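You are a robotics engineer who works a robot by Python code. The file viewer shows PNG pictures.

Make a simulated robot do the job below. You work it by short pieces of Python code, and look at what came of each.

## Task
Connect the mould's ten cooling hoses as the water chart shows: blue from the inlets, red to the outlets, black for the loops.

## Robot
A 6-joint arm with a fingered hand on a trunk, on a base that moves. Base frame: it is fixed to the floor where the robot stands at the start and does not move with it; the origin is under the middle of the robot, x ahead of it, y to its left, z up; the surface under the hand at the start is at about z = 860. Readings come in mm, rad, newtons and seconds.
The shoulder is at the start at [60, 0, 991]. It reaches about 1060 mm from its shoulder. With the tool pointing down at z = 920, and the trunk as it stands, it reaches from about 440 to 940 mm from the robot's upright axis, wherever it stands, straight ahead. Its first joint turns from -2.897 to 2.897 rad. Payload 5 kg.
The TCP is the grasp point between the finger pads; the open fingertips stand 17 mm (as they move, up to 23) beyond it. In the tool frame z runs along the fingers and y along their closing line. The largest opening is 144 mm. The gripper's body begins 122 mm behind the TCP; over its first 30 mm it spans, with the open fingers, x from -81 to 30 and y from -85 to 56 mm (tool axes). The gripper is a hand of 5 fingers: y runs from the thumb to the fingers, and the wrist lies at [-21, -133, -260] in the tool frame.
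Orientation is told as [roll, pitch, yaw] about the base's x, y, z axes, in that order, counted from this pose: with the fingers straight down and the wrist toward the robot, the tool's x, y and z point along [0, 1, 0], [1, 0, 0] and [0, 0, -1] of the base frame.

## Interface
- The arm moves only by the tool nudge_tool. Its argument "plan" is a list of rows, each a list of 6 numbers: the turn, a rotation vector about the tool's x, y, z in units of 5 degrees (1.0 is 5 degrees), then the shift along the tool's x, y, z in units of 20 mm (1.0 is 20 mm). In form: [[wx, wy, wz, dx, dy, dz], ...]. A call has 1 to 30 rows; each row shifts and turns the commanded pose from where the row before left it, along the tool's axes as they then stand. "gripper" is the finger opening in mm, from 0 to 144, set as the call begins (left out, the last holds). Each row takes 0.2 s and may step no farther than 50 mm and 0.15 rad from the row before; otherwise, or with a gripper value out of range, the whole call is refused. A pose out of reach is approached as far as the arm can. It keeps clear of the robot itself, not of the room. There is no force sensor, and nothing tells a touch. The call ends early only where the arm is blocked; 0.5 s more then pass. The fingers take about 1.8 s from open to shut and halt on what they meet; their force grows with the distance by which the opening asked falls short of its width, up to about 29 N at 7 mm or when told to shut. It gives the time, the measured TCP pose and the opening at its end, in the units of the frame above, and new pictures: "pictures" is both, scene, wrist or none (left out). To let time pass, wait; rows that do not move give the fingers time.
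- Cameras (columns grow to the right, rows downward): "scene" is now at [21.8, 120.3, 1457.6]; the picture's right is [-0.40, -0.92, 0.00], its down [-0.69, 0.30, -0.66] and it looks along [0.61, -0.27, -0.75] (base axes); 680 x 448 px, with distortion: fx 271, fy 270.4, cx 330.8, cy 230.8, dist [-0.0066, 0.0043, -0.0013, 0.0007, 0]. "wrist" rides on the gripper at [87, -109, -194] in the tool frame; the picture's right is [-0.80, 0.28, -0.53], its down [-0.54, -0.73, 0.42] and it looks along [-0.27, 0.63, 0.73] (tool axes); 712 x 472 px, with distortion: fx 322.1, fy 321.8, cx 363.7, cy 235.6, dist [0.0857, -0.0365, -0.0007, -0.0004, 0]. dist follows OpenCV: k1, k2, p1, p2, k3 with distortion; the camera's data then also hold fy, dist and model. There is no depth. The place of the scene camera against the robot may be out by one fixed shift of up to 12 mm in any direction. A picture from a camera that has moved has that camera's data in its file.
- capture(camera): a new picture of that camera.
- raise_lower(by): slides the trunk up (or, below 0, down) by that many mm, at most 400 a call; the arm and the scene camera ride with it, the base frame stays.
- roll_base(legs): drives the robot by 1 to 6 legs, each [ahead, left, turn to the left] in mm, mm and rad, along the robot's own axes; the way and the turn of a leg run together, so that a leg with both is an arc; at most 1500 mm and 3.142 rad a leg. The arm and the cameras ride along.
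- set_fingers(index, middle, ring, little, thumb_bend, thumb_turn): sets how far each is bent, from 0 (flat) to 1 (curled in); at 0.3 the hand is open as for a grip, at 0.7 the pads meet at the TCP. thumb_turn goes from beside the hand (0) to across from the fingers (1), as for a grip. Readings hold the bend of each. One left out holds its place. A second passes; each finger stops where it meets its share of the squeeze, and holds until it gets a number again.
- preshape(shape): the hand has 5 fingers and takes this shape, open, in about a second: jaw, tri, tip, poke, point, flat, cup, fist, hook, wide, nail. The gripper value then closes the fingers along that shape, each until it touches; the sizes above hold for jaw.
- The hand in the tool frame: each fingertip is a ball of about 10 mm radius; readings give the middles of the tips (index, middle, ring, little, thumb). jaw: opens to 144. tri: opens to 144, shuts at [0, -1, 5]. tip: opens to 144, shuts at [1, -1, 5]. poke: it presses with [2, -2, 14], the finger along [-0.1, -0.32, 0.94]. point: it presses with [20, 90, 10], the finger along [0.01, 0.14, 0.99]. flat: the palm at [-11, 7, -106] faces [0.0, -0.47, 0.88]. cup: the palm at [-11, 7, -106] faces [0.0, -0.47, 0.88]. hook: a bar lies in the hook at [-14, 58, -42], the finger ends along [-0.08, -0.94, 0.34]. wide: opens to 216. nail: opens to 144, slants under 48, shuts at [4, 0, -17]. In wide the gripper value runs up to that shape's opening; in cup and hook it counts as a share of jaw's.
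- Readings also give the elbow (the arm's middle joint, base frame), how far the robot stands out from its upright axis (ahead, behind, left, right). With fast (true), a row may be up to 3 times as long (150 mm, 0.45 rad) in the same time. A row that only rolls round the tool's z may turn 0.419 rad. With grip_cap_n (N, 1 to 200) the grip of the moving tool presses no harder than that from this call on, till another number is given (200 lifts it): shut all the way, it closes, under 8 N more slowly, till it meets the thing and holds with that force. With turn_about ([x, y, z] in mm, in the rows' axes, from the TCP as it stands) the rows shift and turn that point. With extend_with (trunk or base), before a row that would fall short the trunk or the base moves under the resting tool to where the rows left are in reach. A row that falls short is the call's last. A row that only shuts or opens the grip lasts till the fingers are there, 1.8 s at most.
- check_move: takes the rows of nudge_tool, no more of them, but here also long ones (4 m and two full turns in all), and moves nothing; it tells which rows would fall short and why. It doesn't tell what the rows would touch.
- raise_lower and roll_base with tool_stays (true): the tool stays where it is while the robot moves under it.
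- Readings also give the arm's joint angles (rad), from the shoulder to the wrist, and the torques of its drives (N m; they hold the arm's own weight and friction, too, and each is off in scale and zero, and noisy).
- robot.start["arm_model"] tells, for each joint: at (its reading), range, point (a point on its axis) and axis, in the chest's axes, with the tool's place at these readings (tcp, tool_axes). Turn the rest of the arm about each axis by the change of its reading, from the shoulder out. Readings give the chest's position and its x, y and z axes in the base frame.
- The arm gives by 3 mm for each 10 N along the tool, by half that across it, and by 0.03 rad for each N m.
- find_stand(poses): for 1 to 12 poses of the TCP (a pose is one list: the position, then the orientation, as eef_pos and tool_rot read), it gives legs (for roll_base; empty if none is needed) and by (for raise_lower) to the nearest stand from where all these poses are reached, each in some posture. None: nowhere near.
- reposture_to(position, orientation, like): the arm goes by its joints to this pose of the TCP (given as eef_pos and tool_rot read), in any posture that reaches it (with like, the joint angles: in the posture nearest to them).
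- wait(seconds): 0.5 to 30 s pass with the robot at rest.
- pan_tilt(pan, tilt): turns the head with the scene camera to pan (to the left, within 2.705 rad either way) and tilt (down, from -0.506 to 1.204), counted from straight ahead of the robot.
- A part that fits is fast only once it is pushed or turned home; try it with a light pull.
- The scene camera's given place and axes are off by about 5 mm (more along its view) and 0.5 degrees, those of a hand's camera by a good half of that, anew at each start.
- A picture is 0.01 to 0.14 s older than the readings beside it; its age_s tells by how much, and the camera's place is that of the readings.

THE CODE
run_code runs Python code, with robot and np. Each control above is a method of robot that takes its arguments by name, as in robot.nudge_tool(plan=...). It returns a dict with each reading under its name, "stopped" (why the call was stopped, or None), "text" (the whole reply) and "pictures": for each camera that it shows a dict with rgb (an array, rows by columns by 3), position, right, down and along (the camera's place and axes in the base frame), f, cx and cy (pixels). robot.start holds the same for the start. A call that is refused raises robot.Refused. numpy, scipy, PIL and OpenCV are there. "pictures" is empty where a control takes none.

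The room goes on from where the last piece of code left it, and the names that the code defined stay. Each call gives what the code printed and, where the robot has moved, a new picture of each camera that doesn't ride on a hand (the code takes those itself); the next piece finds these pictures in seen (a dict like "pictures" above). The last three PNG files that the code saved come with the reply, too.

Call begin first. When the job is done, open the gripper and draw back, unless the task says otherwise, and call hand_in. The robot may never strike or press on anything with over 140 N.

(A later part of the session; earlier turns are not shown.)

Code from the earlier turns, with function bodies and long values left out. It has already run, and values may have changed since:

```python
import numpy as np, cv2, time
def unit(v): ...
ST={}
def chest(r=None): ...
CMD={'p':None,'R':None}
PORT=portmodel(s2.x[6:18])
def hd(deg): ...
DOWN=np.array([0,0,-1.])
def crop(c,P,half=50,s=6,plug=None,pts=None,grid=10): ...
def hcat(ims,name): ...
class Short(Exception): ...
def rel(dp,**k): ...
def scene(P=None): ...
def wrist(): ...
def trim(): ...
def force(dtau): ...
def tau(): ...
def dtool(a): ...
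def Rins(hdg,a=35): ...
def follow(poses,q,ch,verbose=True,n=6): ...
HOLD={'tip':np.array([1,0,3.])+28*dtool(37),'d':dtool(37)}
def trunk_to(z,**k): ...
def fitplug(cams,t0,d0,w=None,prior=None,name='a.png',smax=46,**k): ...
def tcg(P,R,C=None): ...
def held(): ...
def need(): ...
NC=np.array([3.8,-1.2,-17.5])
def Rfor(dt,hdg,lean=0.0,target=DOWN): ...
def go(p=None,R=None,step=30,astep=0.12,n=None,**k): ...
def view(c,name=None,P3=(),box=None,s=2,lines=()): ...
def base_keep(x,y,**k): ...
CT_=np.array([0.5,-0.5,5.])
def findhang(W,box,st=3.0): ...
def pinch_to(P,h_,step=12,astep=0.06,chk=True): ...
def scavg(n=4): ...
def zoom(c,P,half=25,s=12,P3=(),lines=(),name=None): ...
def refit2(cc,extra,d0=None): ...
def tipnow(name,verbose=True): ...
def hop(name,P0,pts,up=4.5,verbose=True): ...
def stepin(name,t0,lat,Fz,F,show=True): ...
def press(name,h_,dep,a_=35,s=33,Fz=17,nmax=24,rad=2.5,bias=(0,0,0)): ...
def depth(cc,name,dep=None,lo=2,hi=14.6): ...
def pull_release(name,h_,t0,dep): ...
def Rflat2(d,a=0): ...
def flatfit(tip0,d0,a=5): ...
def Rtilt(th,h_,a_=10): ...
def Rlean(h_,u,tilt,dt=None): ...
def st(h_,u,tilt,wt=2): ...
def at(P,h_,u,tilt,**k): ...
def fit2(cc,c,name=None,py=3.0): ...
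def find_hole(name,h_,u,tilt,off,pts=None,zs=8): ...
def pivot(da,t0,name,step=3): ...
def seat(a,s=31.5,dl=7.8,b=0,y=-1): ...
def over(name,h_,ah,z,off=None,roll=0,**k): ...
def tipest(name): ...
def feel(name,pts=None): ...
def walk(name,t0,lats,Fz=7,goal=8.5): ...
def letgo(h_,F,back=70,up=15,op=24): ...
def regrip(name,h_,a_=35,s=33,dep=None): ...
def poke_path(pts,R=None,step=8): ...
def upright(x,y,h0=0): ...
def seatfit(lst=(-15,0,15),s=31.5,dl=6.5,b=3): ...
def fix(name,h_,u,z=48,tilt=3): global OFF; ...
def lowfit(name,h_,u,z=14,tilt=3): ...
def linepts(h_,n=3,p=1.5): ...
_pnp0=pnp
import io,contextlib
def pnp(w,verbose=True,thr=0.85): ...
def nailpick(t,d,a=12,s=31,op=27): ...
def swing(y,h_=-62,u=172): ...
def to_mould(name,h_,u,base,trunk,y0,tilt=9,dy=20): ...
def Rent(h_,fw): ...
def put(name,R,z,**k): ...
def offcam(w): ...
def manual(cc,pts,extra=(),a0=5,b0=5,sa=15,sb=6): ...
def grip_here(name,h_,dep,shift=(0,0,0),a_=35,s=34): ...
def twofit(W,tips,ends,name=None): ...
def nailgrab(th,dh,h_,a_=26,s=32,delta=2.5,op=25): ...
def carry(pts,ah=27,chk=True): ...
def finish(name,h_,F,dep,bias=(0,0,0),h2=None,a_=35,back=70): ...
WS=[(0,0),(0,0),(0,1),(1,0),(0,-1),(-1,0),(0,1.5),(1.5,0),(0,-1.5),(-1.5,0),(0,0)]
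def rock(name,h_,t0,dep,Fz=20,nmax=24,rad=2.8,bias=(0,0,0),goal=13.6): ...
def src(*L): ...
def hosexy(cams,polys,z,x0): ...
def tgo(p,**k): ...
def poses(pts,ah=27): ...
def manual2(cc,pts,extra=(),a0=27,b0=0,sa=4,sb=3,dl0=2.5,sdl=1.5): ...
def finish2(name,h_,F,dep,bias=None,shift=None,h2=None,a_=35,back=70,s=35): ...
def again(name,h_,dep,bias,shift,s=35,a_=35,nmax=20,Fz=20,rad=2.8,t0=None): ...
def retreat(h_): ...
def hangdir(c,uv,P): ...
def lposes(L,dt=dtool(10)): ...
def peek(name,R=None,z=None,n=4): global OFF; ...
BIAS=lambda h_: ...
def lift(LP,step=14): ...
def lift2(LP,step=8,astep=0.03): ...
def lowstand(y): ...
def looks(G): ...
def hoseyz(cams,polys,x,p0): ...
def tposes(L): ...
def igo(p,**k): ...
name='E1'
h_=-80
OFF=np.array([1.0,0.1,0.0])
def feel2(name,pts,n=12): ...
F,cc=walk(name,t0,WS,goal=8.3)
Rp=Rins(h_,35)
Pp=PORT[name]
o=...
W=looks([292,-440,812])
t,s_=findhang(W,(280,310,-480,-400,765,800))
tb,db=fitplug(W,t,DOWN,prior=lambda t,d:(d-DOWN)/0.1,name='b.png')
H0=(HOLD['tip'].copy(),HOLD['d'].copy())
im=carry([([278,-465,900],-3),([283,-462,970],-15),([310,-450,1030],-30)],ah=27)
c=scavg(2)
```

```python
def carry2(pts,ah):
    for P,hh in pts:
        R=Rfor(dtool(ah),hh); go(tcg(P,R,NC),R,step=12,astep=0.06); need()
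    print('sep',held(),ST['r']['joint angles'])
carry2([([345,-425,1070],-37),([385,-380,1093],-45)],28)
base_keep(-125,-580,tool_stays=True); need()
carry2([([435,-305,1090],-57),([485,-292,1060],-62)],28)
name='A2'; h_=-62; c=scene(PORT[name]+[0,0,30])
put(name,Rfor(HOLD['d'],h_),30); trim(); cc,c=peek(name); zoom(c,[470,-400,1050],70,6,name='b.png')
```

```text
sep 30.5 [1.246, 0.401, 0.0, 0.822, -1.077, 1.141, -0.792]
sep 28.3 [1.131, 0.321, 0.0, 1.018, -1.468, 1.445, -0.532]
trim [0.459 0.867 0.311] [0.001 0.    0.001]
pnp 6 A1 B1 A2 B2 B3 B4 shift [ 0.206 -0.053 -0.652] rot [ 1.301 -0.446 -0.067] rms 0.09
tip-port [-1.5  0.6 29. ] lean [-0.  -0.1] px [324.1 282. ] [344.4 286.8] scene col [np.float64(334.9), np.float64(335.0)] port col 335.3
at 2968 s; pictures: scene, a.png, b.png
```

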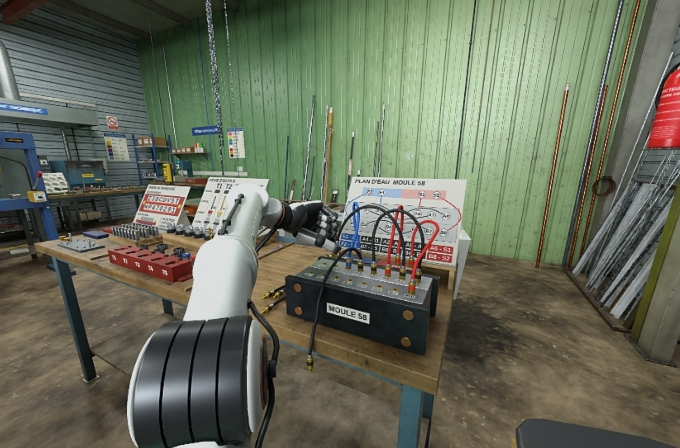

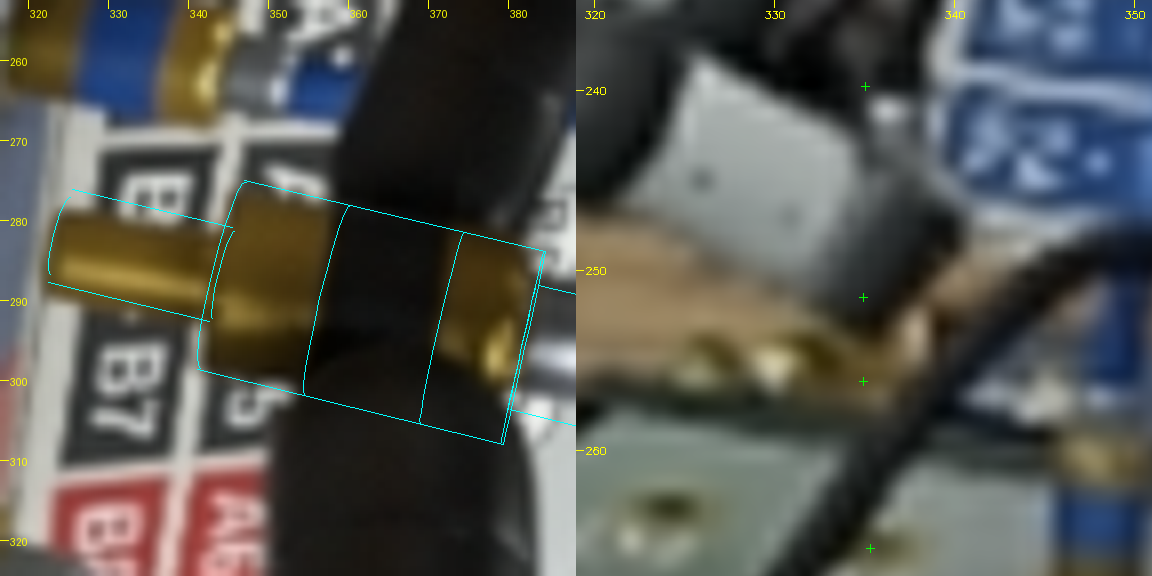

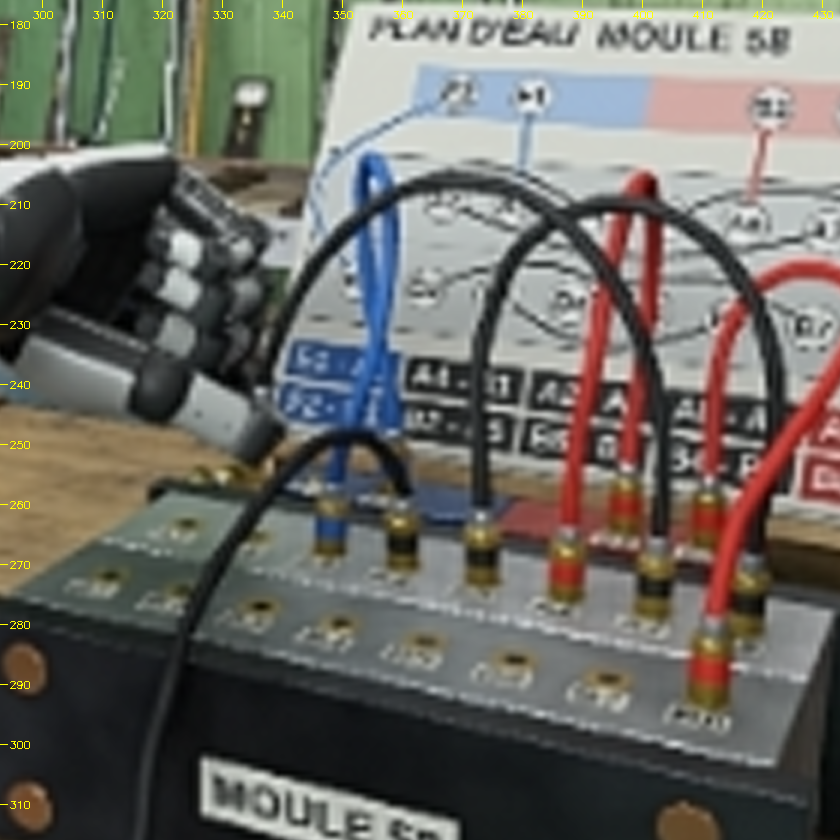

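```python
t,d=manual2(cc,[(0,(323.9,284.0)),(14.2,(343.8,288.5))],[(c,4,335.7),(c,47,336.0)],a0=29,b0=-3,sa=4,sb=3,dl0=-1.5,sdl=2); print(t-PORT[name],np.degrees(-d[:2]))
cc,c=peek(name,Rfor(HOLD['d'],h_),10)
t0=feel2(name,linepts(h_),n=8)
```

```text
a,b,s,delta,y [29.5 -3.8 31.3 -1.4 -0.5]
[-0.589 -1.547 28.697] [ 0.656 -0.218]
pnp 4 A1 B1 B2 B3 shift [ 0.705 -0.104 -1.147] rot [ 0.171  2.009 -3.485] rms 0.11
tip-port [ 0.1 -1.1  9.1] lean [ 0.1 -0. ] px [323.7 283.9] [344.  288.6] scene col [np.float64(335.7), np.float64(335.8)] port col 335.3
touch [ 0.5 -1.   4.2] [-0.1 -0.9  1.4] mean xy [ 0.4 -0.5]
0 -1.3 0.8 F [0.7 0.8 4.4] tip [-1.9  1.8  1.7] sep 30.2
1 1.3 -0.8 F [1.  1.1 5.7] tip [ 1.4 -0.6  1.4] sep 30.2
2 -2.5 1.6 F [ 0.5 -0.2  3.5] tip [-1.7  2.9  0.9] sep 30.2
3 2.5 -1.6 F [-3.2  0.1  7.7] tip [ 0.8 -0.9  1.9] sep 30.5
4 -3.8 2.4 F [0.9 0.6 4.4] tip [-4.6  3.5 -0.2] sep 30.6
5 3.8 -2.4 F [3.  0.4 3.4] tip [ 2.8 -1.9  0.6] sep 30.2
6 0.7 1.2 F [-0.3 -0.   4.1] tip [-0.3  3.4 -0.7] sep 30.1
7 -0.7 -1.2 F [-1.6 -0.3  2.2] tip [-2.6  0.8 -1.5] sep 30.1
at 2986 s; pictures: scene, a.png
```

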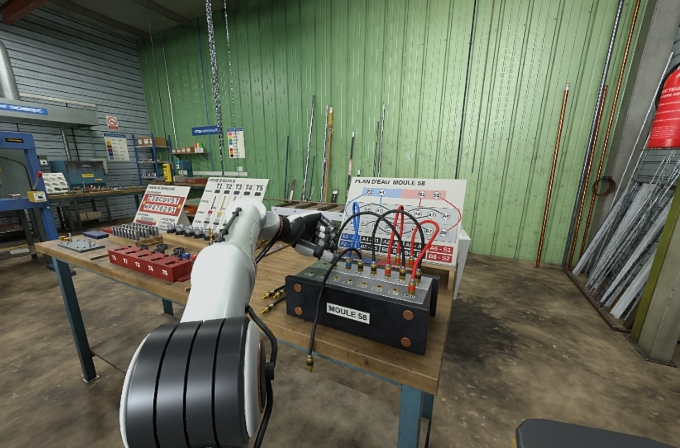

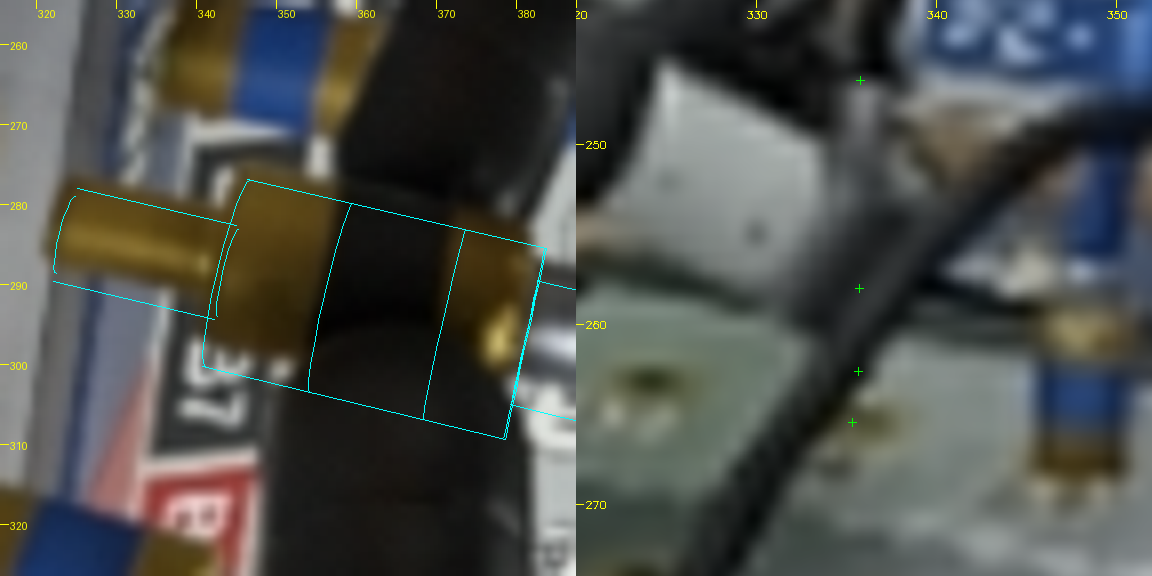

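```python
for i in range(2):
    rel([0,0,-1.5]); F=force(tau()-t0); cc,e=tipest(name); print(F.round(1),e.round(1),held())
    if F[2]>4.5: break
t=PORT[name]+e; d=cc['R']@HOLD['d']; hcat([crop(cc,t-15*d,40,7,(t,d)),zoom(cc,t-15*d,40,7,[PORT[name]])],'a.png')
```

```text
[ 0.1 -0.1  6.1] [-2.5  0.4 -1.7] 29.4
at 2987 s; pictures: scene, a.png
```

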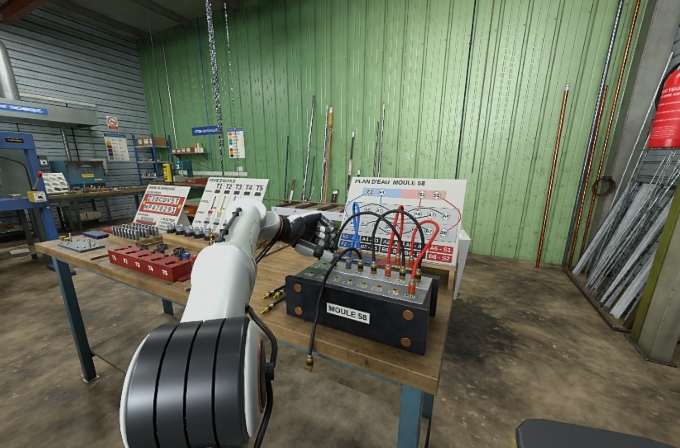

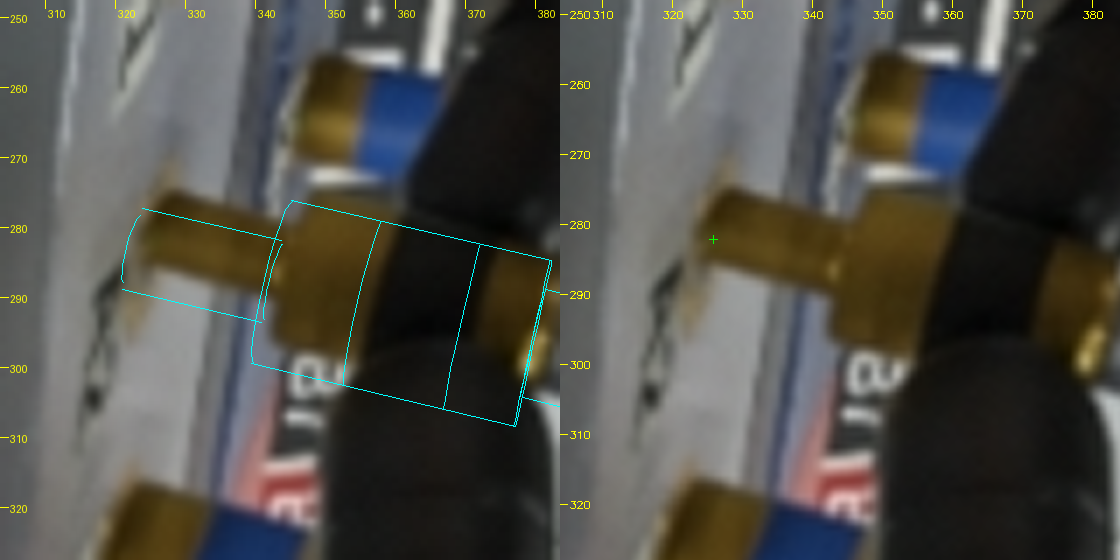

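```python
rel([0,0,7],step=4); w=wrist(); cc=pnp(w) or w
HOLD['tip']=HOLD['tip']-1.8*HOLD['d']+[0,1.2,0.3]
im=fit2(cc,None); t=cc['p']+cc['R']@HOLD['tip']; print(t-PORT[name],w['tips'][[0,4]].ravel()); c=scavg(5); d=cc['R']@HOLD['d']
hcat([im,zoom(cc,t-15*d,36,6,[PORT[name]]),zoom(c,t-15*d,16,13.5,[PORT[name],t,t-14*d,t-49*d])],'a.png')
```

```text
pnp 3 B1 B2 B3 shift [-0.039 -0.099 -1.271] rot [ 1.437  0.108 -0.891] rms 0.29
in hand: tip [32.349 -0.433 -5.351] a 28.8 b 0.1 s 30.9 off [ 1.492  0.71  -2.718] lean [-3.2 -2.4]
[-2.996  3.132  3.188] [  4.5  14.4 -15.6   2.7 -16.  -17.4]
at 2988 s; pictures: scene, a.png
```

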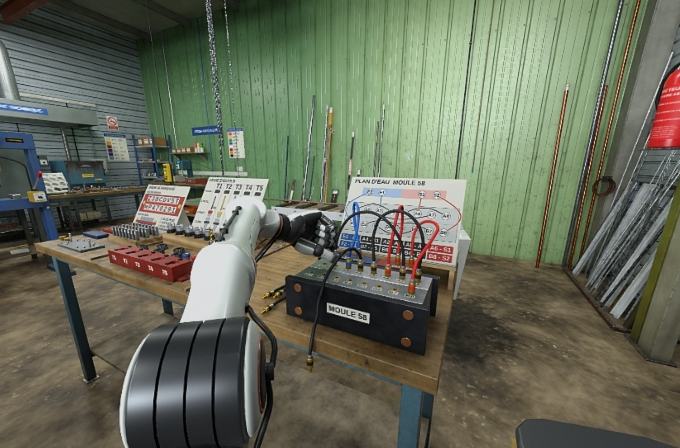

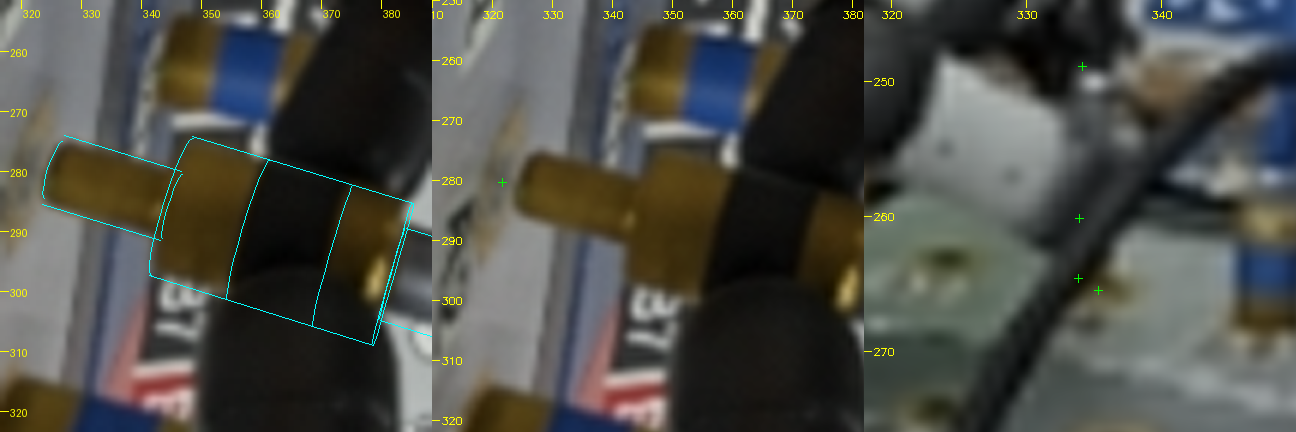

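```python
def relat(cc):
    """refit the plug, but keep its distance from the wrist camera"""
    t_old=HOLD['tip'].copy(); d_old=HOLD['d'].copy()
    with contextlib.redirect_stdout(io.StringIO()): im=fit2(cc,None)
    o=cc['R'].T@(cc['position']-cc['p']); r=unit(HOLD['tip']-o); tn=o+r*np.linalg.norm(t_old-o)
    if np.linalg.norm(tn-t_old)>3.5: HOLD['tip'],HOLD['d']=t_old,d_old; print('fit rejected'); return im
    HOLD['tip']=tn; HOLD['d']=unit(0.5*HOLD['d']+0.5*d_old); return im
def feel3(name,ks=(0,1.5,-1.5,3,-3,4.5,-4.5),lat=0):
    global OFF
    P=PORT[name]; ims=[]
    for k in ks:
        for it in range(2):
            w=wrist(); cc=pnp(w,False) or offcam(w)
            if it==0: im=relat(cc); ims.append(im.resize((260,260)))
            t=cc['p']+cc['R']@HOLD['tip']; v=unit((P-cc['position'])*[1,1,0]); u_=np.cross([0,0,1.],v)
            e=t-(P+k*v+lat*u_+[0,0,3.0]); rel(-e*(1.0 if it==0 else 0.5),step=4)
        t0=tau(); es=[]
        for i in range(6):
            rel([0,0,-1.5]); F=force(tau()-t0); cc,e=tipest(name); es.append(e); need()
            if F[2]>3.0 or e[2]<-3.6: break
        m=np.mean(es,0); print(k,'F',F.round(1),'z %.1f'%e[2],'along %.1f side %.1f'%(m@v,m@u_),'sep %.1f'%held())
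        if e[2]<-2.6: hcat(ims,'b.png'); return t0
        rel([0,0,3.5-e[2]+F[2]*0.4],step=4)
    hcat(ims,'b.png'); raise Short('no hole')
o_=cc['R'].T@(cc['position']-cc['p']); HOLD['tip']=HOLD['tip']+1.5*unit(HOLD['tip']-o_)
put(name,Rfor(HOLD['d'],h_),5)
t0=feel3(name)
```

```text
0 F [1.9 0.4 3.6] z -3.5 along 0.5 side 0.1 sep 29.1
at 2993 s; pictures: scene, b.png
```

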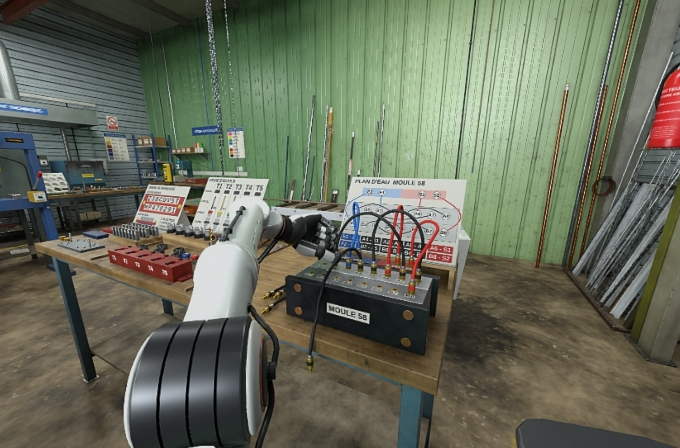

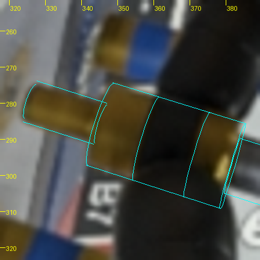

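```python
rel([0.8,0,0]); F,cc=walk(name,t0,WS,goal=8.3)
dep,t,d=depth(cc,name,6); print(dep); hcat([crop(cc,t-22*d,40,7,(t,d))],'a.png')
```

```text
[0 0] F [1.1 0.8 4.8] tip [ 0.4  0.2 -3.6] sep 30.1
[0 0] F [3.5 0.8 3.8] tip [ 1.1  0.5 -6.1] sep 29.3
[0 1] F [ 3.9 -0.4  6.1] tip [ 2.5  0.4 -6.2] sep 28.7
[1 0] F [-0.  -0.7  6. ] tip [ 3.1  0.3 -6.3] sep 28.7
[ 0 -1] F [4.3 0.8 8.7] tip [ 1.7 -0.4 -5.8] sep 29.8
[-1  0] F [ 4.8 -0.1  7.2] tip [ 1.3 -0.6 -5.6] sep 29.8
[0.  1.5] F [ 3.  -2.2  6.2] tip [ 1.2  0.2 -6.3] sep 28.9
[1.5 0. ] F [0.3 0.7 6.1] tip [ 2.1 -0.1 -5.5] sep 29.3
[ 0.  -1.5] F [1.8 1.4 6.4] tip [ 2.  -1.5 -6.1] sep 29.3
[-1.5  0. ] F [-0.7 -1.1  4.7] tip [-1.  -0.1 -7.7] sep 28.3
[0 0] F [-3.5 -1.9  5.6] tip [-0.6  0.2 -8.1] sep 28.3
7.848541640705662
at 2998 s; pictures: scene, a.png
```

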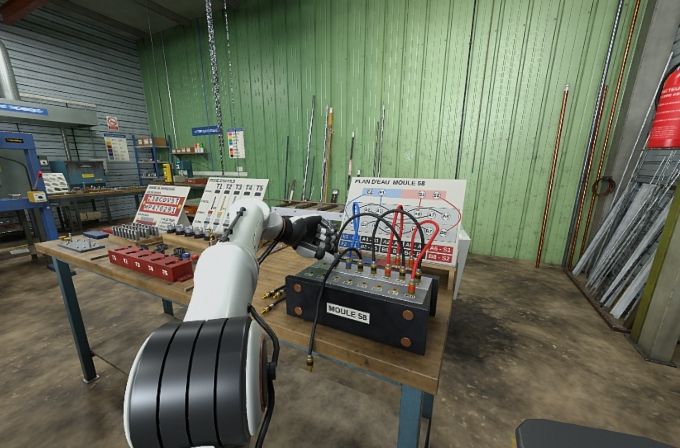

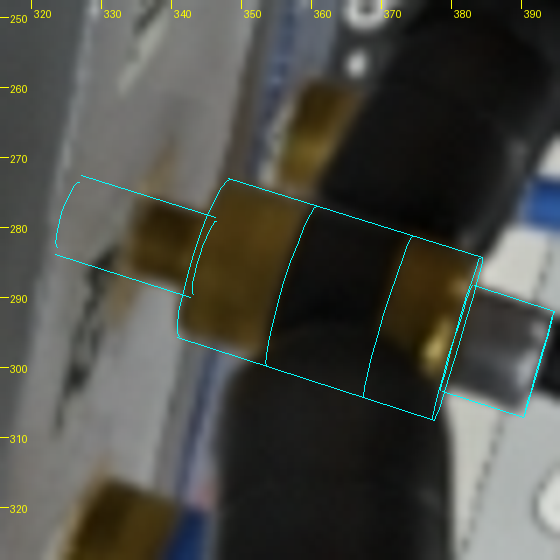

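```python
t0,dep=finish2(name,h_,F,dep,bias=5.0*hd(h_-90)+2.0*hd(h_),shift=-1.0*hd(h_))
```

```text
stands: depth 8.1 lean [-1.4 -0.2]
trim [-1.374  0.548 -2.142] [-0.005  0.007 -0.002]
A2 [3 5 4] 8.4/8.4 d1.5 | [4 6 9] 8.3/8.9 d1.9 | [ 4  2 13] 8.6/9.3 d2.7 | [ 1  4 17] 9.4/10.6 d2.3 | [-2  3 12] 13.0/14.1 d1.8 | [ 2  8 16] 14.3/15.5 d2.5 | [ 1 11 19] 14.4/15.8 d2.0 | [ 3  6 19] 14.6/16.2 d2.0
pull [ 1.8  5.3 -6.8] depth 14.4
A2 free: depth 14.2
at 3021 s; pictures: scene, a.png
```

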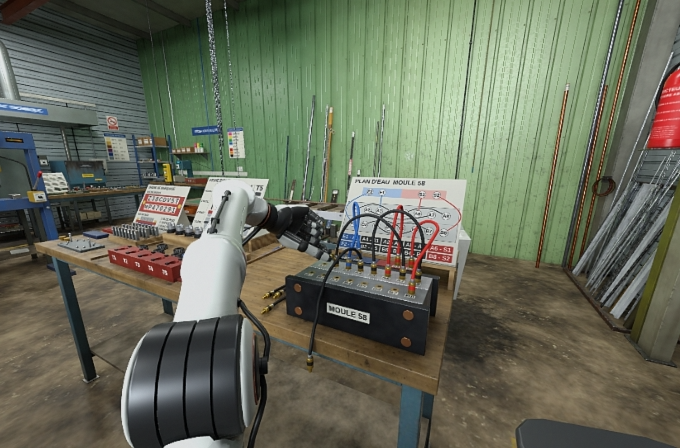

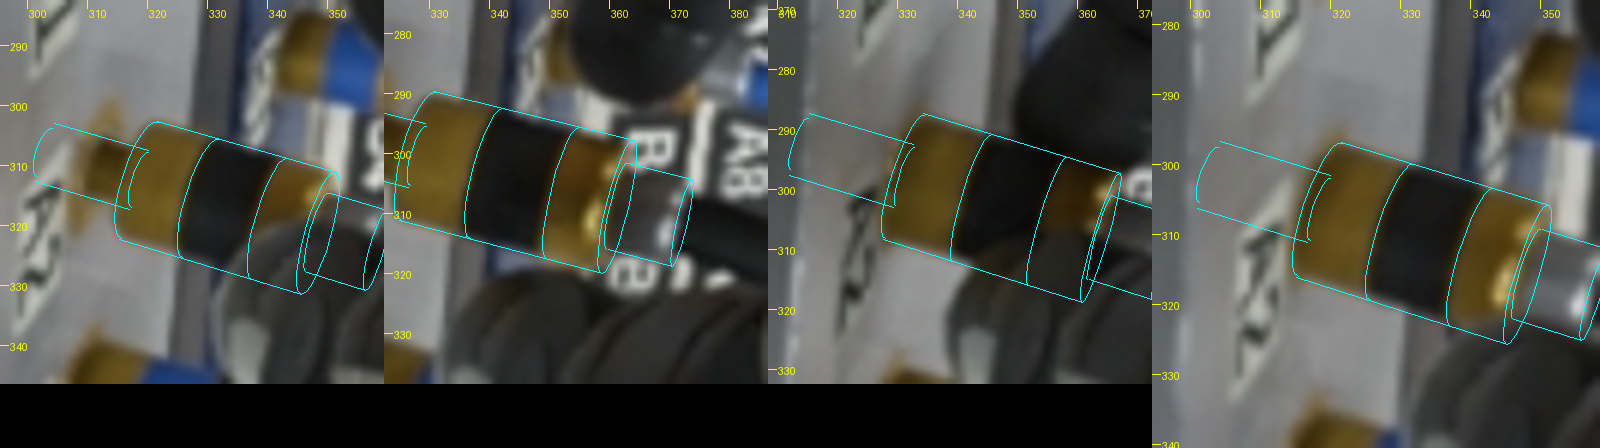

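```python
retreat(h_)
lowstand(-335); W=looks([292,-340,812])
t,s_=findhang(W,(280,310,-385,-300,765,800)); print(t,s_)
tb,db=fitplug(W,t,DOWN,prior=lambda t,d:(d-DOWN)/0.1,name='b.png')
```

```text
tool will be at y -228.79999999999998
[ 245.9 -230.9  975.9] [-301.3, -582.2, 1.832]
[ 295. -340.  777.] [3.158 3.468]
fit tip [ 292.912 -339.537  778.016] d [-0.044 -0.019 -0.999] rms 0.79 sd [0.278 0.127 0.119 0.008 0.014]
at 3039 s; pictures: scene, a.png, b.png
```

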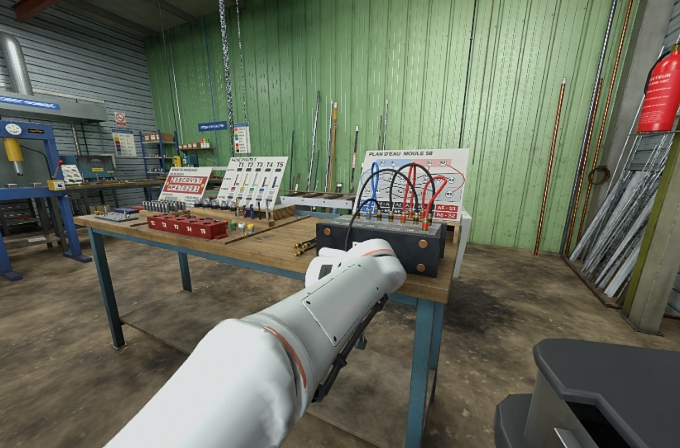

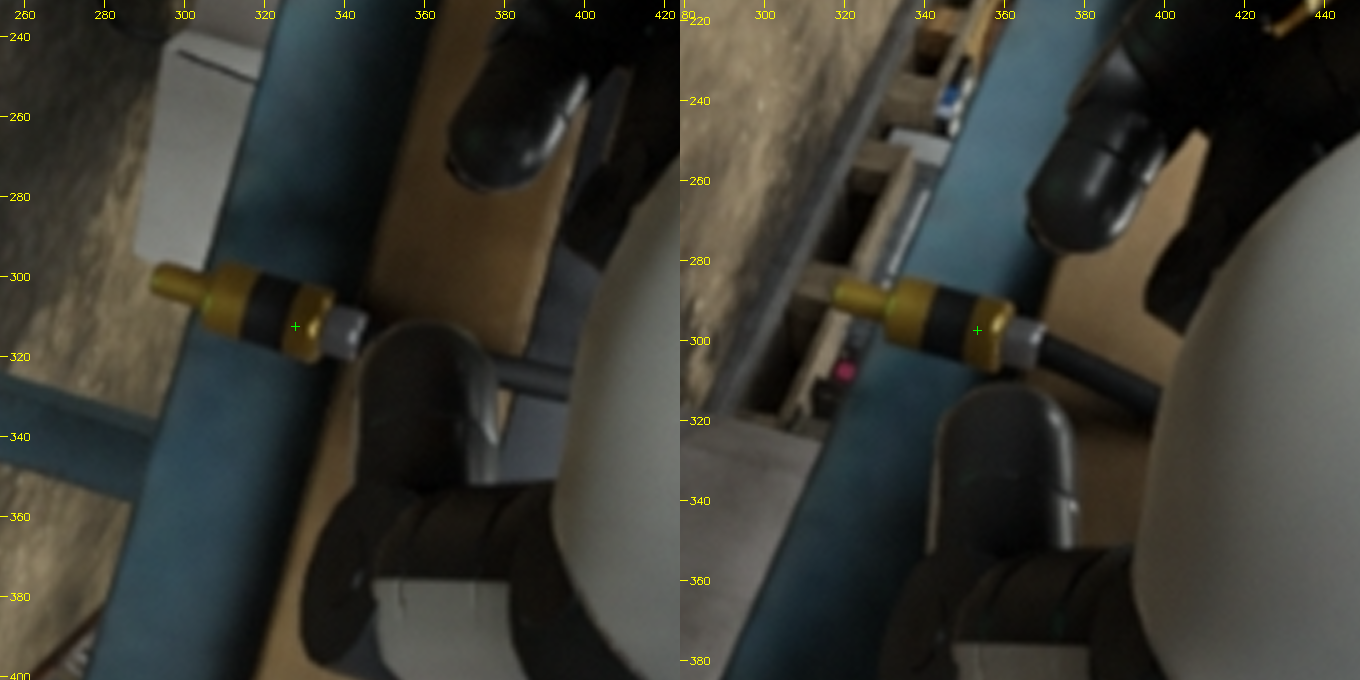

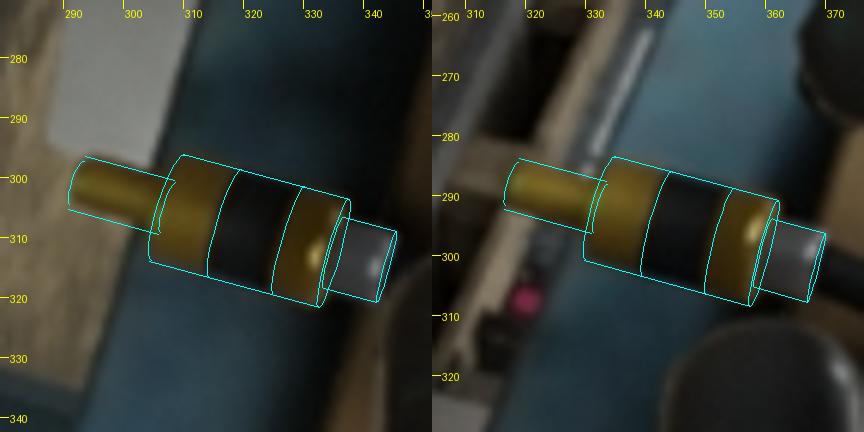

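```python
im=nailgrab(tb,db,1,a_=27,s=32,delta=3.2); print(ST['e'],held(),ST['r']['joint angles']); im.save('b.png')
rel([-12,0,8],step=6)
carry2([([278,-338,900],-3),([283,-335,970],-15),([310,-325,1030],-30)],27)
trunk_to(740,tool_stays=True); need()
carry2([([370,-295,1055],-43)],27)
base_keep(-125,-540,tool_stays=True); need()
carry2([([440,-250,1060],-57),([488,-252,1050],-62)],27)
name='A1'; h_=-62; c=scene(PORT[name]+[0,0,30])
put(name,Rfor(HOLD['d'],h_),30); trim(); cc,c=peek(name); zoom(c,[470,-380,1050],75,6,name='c.png')
```

```text
trim [ 0.063 -0.517 -1.786] [-0.003  0.     0.001]
before: delta 2.6 y -1.9 tips [  3.2  23.7 -16.2   3.1 -23.8 -18. ]
in hand: tip [31.625 -2.893 -3.314] a 32.3 b -3.7 s 31.1 off [ 1.549  0.308 -2.415] lean [-2.8  4.8]
[-0.113  1.392  0.529] 28.799999999999997 [1.691, -0.108, 0.0, 1.852, 0.899, 0.709, -2.7]
sep 30.0 [1.368, 0.047, 0.0, 1.161, -0.613, 0.916, -1.138]
sep 29.1 [1.274, 0.258, 0.0, 1.108, -1.063, 0.969, -0.672]
sep 29.0 [1.124, 0.305, 0.0, 1.066, -1.487, 1.421, -0.49]
trim [ 0.432 -0.386 -0.829] [-0.    -0.004  0.002]
pnp 4 A1 B1 B2 B3 shift [ 0.371 -1.242 -0.472] rot [ 0.472 -0.992  3.458] rms 0.10
tip-port [-0.4  0.  29.8] lean [-0.2  0.1] px [323.7 284.3] [343.9 288.5] scene col [np.float64(334.7), np.float64(334.8)] port col 334.8
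at 3066 s; pictures: scene, b.png, a.png, c.png
```

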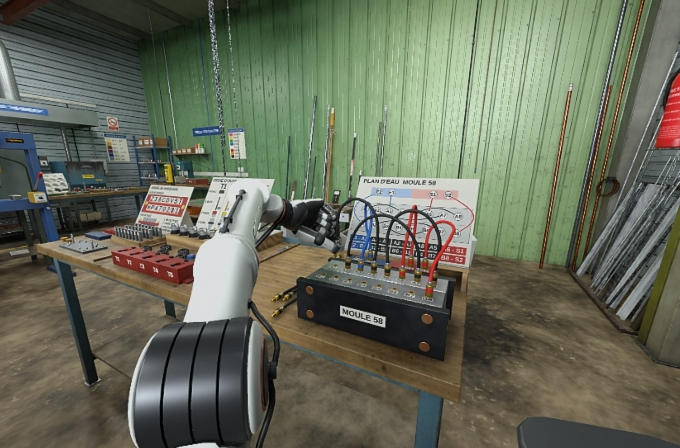

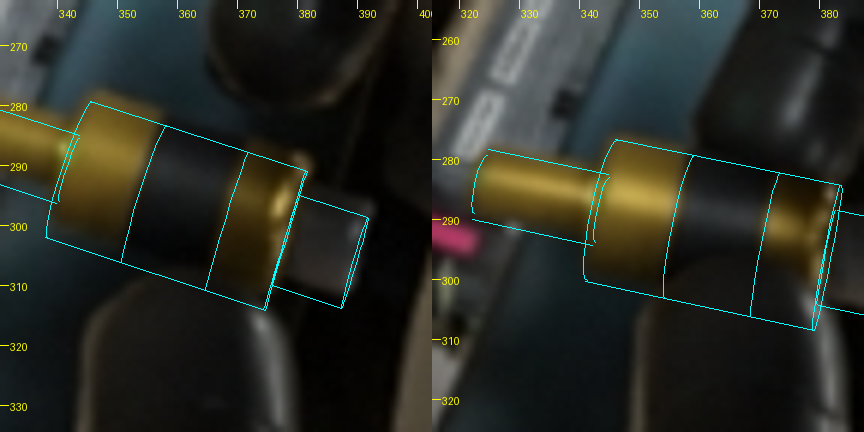

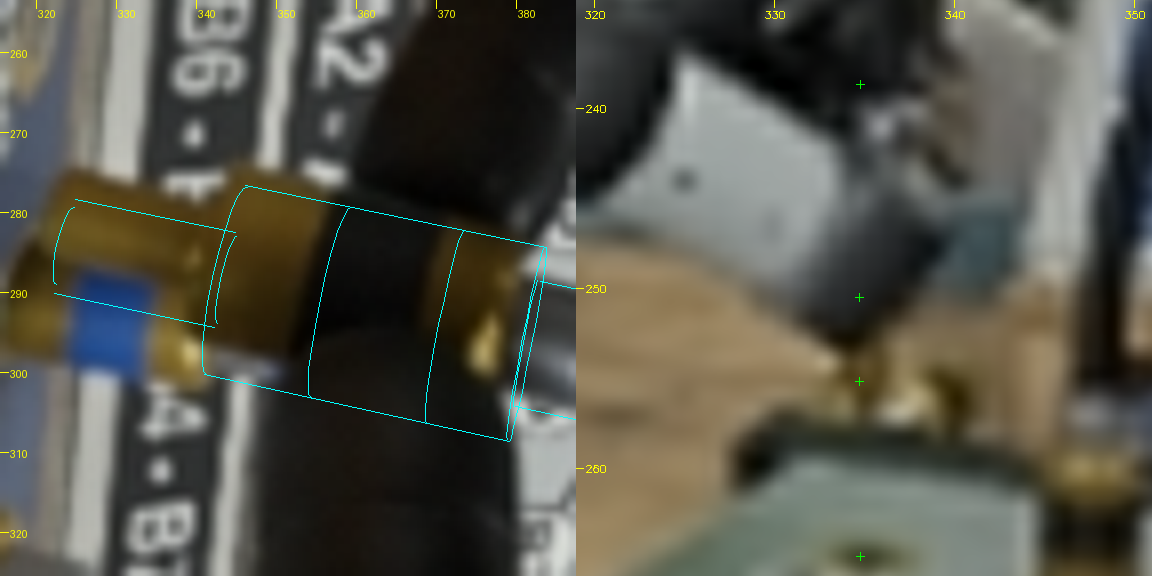

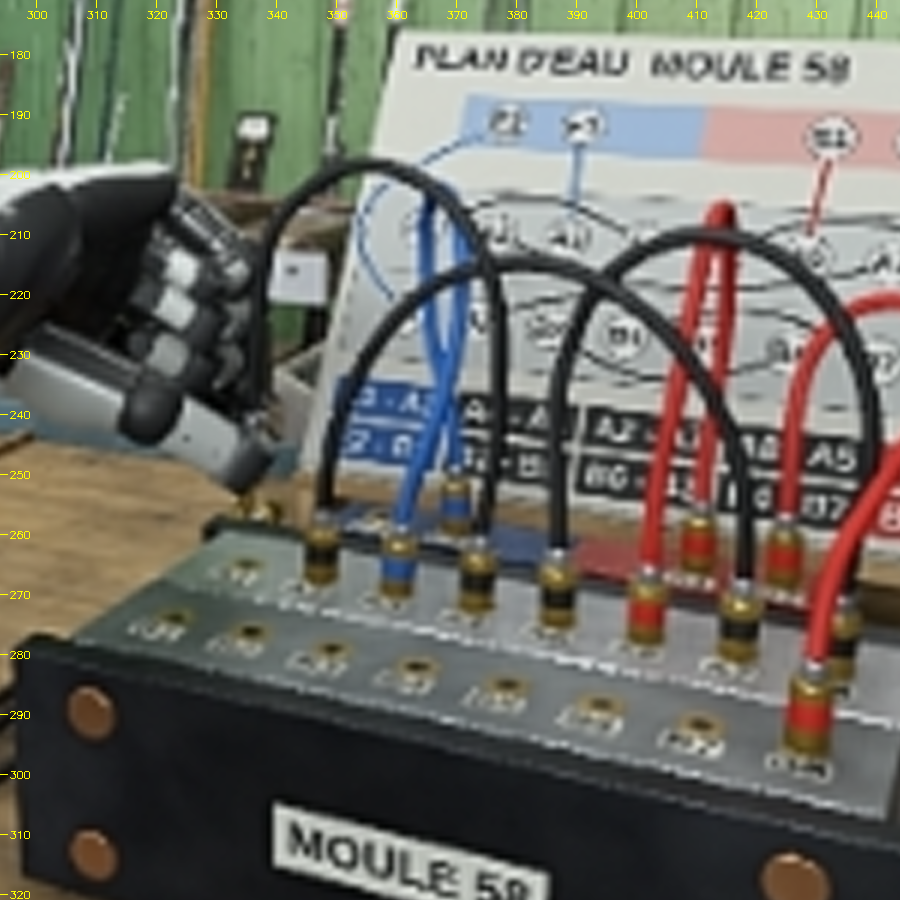

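```python
t,d=manual2(cc,[(0,(322.4,280.4)),(14.2,(342.0,286.0))],[(c,4,334.7),(c,47,335.6)],a0=28,b0=-1,sa=4,sb=3,dl0=-1.0,sdl=2); print(t-PORT[name],np.degrees(-d[:2]))
cc,c=peek(name,Rfor(HOLD['d'],h_),7)
t0=feel3(name)
```

```text
a,b,s,delta,y [28.9 -0.5 33.1 -1.3 -0.2]
[ 1.688  1.495 28.071] [-1.587 -4.337]
pnp: too few ['B1', 'B2']
tip-port [-0.4  0.9  6.8] lean [-0.1  0.1] px [322.3 280.3] [342.1 286.1] scene col [np.float64(334.5), np.float64(334.5)] port col 334.8
0 F [1.6 0.1 3.8] z -3.7 along 0.0 side -0.5 sep 28.8
at 3072 s; pictures: scene, a.png, b.png
```

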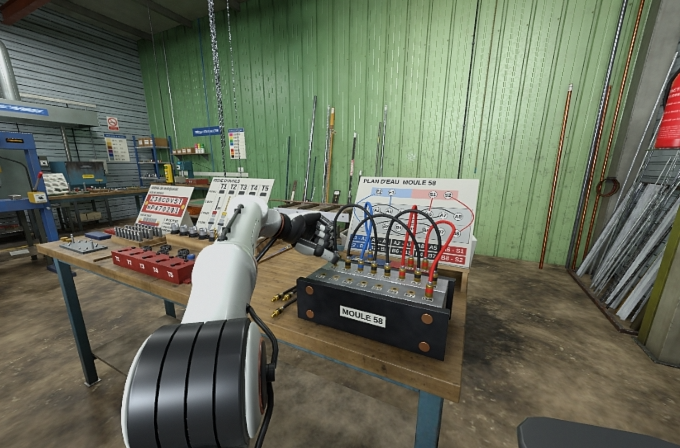

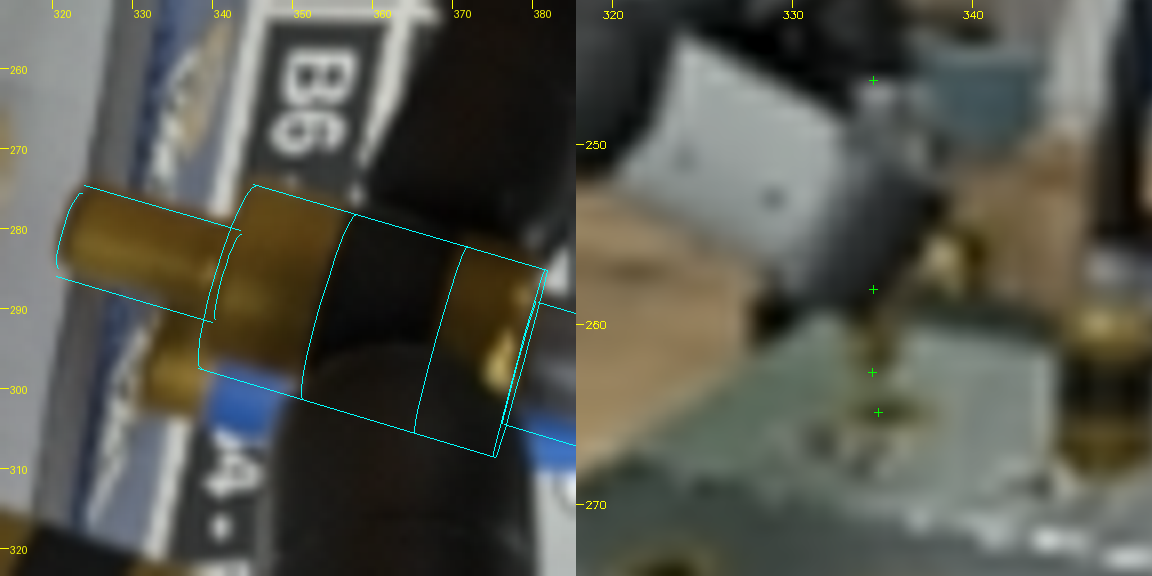

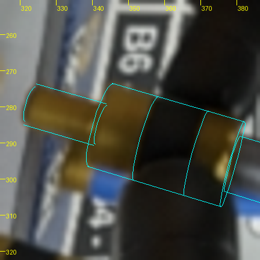

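```python
rel([0.6,0,0]); F,cc=walk(name,t0,WS,goal=8.3)
cc=pnp(wrist(),False) or offcam(wrist()); dep,t,d=depth(cc,name,6); print(dep); hcat([crop(cc,t-22*d,40,7,(t,d))],'a.png')
```

```text
[0 0] F [3.1 0.4 5.5] tip [ 0.1 -0.3 -4.5] sep 29.4
[0 0] F [1.7 0.4 3.7] tip [ 0.4 -0.3 -6.2] sep 28.4
[0 1] F [1.6 0.  3.9] tip [-0.1  0.7 -7.6] sep 29.0
[1 0] F [0.6 1.5 5.1] tip [ 0.4  0.3 -8. ] sep 28.8
[ 0 -1] F [3.  2.  6.8] tip [-0.5 -0.2 -7.9] sep 28.8
[-1  0] F [4.9 1.3 6.9] tip [-0.8  0.1 -7.8] sep 28.8
[0.  1.5] F [ 0.9 -0.1  6.4] tip [ 0.4  1.2 -7.9] sep 28.8
[1.5 0. ] F [-2.1  0.6  6.2] tip [ 0.9  0.9 -7.8] sep 28.8
[ 0.  -1.5] F [3.8 2.6 7. ] tip [-0.2 -0.9 -8. ] sep 28.8
[-1.5  0. ] F [4.  1.3 8.6] tip [-0.5 -0.1 -8.1] sep 28.8
[0 0] F [0.8 1.7 5.4] tip [ 0.7  0.5 -8.6] sep 28.8
7.288724205158701
at 3077 s; pictures: scene, a.png
```

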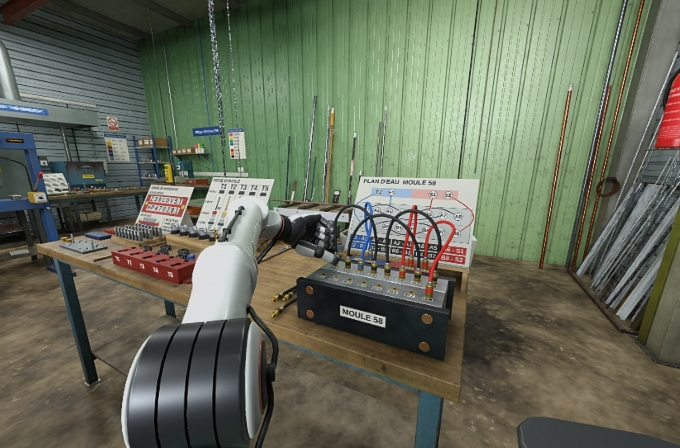

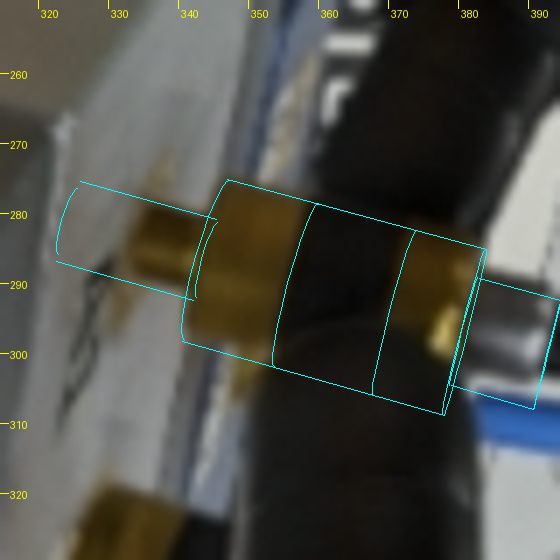

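```python
def pnp(w,verbose=True,thr=0.85):
    if verbose: return _pnp0(w,True,thr)
    with contextlib.redirect_stdout(io.StringIO()): cc=_pnp0(w,False,thr)
    return offcam(w) if cc is None else cc
t0,dep=finish2(name,h_,F,dep,bias=4.5*hd(h_-90)+1.8*hd(h_),shift=-0.6*hd(h_))
```

```text
stands: depth 7.3 lean [-0.1  1.6]
trim [ 0.103 -0.219 -0.492] [-0.003  0.003 -0.   ]
A1 [3 4 6] 8.1/7.3 d1.0 | [ 3  4 10] 8.4/7.6 d0.3 | [ 5  2 15] 9.4/8.9 d1.7 | [ 4  5 16] 10.6/11.0 d1.1 | [-1  3 17] 10.1/11.2 d1.3 | [ 4  4 14] 14.0/15.4 d0.5 | [ 1  6 19] 13.9/15.3 d0.1 | [ 3  4 18] 14.5/17.1 d0.5
pull [-0.   2.7 -7.7] depth 14.1
A1 free: depth 13.7
at 3099 s; pictures: scene, a.png
```

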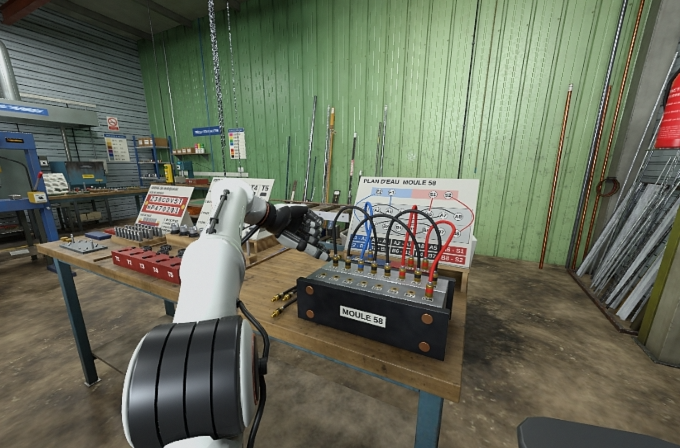

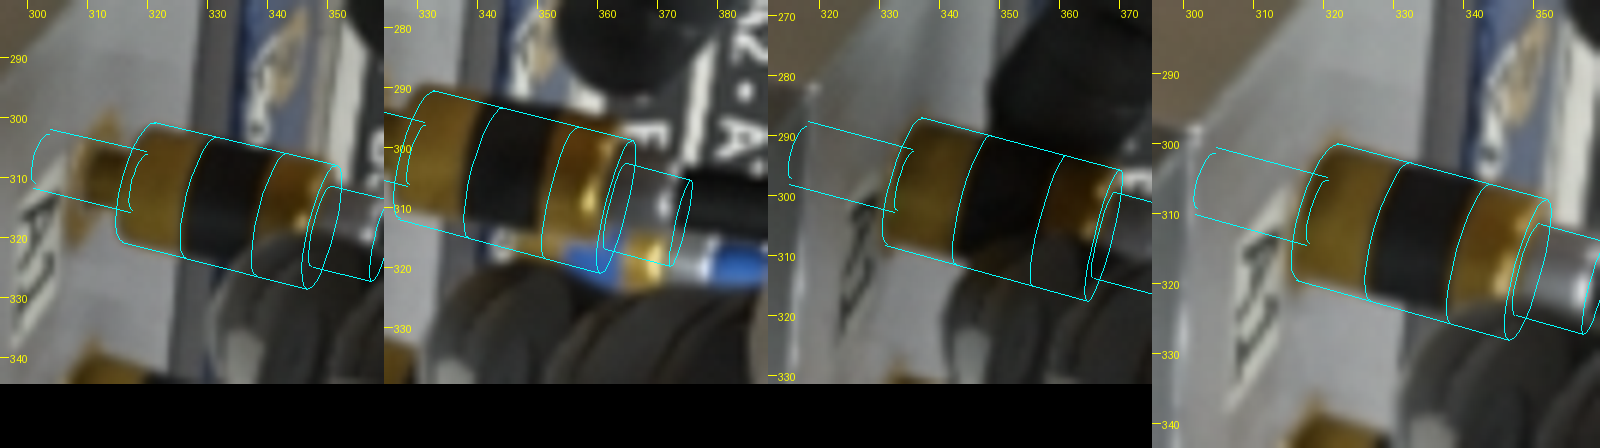

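```python
retreat(h_); go([345,-215,1075],step=15); print(ST['p'])
base_keep(-170,-790); print(ST['p'],ST['r']['robot x, y, heading'],ST['r']['joint angles'])
name='B8'; h_=-62; Pp=PORT[name]; R=Rins(h_,35)
follow([(tcg(Pp+[0,0,75]-hd(h_)*75,R,CT_),R),(tcg(Pp+[0,0,36]-hd(h_)*28,R,CT_),R),(tcg(Pp+[0,0,21],R,CT_),R)],np.array(ST['r']['joint angles']),chest())
go(tcg(Pp+[0,0,75]-hd(h_)*75,R,CT_),R,step=15); go(gripper=26); go(tcg(Pp+[0,0,36]-hd(h_)*28,R,CT_),R,step=10); w=wrist(); cc=pnp(w)
dep,t,d=depth(cc,name,13); print(dep); hcat([crop(cc,t-22*d,32,8,(t,d)),view(cc,s=1.08)],'a.png')
```

```text
[ 344.4 -214.3 1075.4]
[ 296.1 -458.5 1075.5] [-174.8, -785.2, 1.828] [0.873, 0.145, 0.0, 1.112, -1.585, 1.784, -0.56]
[ 388. -467. 1049.] [ 1.02  0.29  1.   -1.46  1.61 -0.54] sv 0.36 lim 0.96 err 0.000 elbow [ -89. -629. 1063.] wr [ 176. -352. 1215.]
[ 410. -509. 1010.] [ 1.11  0.2   1.21 -1.39  1.42 -0.41] sv 0.38 lim 1.00 err 0.000 elbow [-103. -656. 1073.] wr [ 198. -394. 1176.]
[ 423. -533.  995.] [ 1.17  0.17  1.28 -1.35  1.34 -0.37] sv 0.44 lim 1.19 err 0.000 elbow [-107. -667. 1077.] wr [ 211. -419. 1161.]
pnp 5 B3 B4 B5 B6 B7 shift [ 0.147 -0.765  0.277] rot [-0.497 -0.063 -0.932] rms 0.21
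14.002210127587318
at 3110 s; pictures: scene, a.png
```

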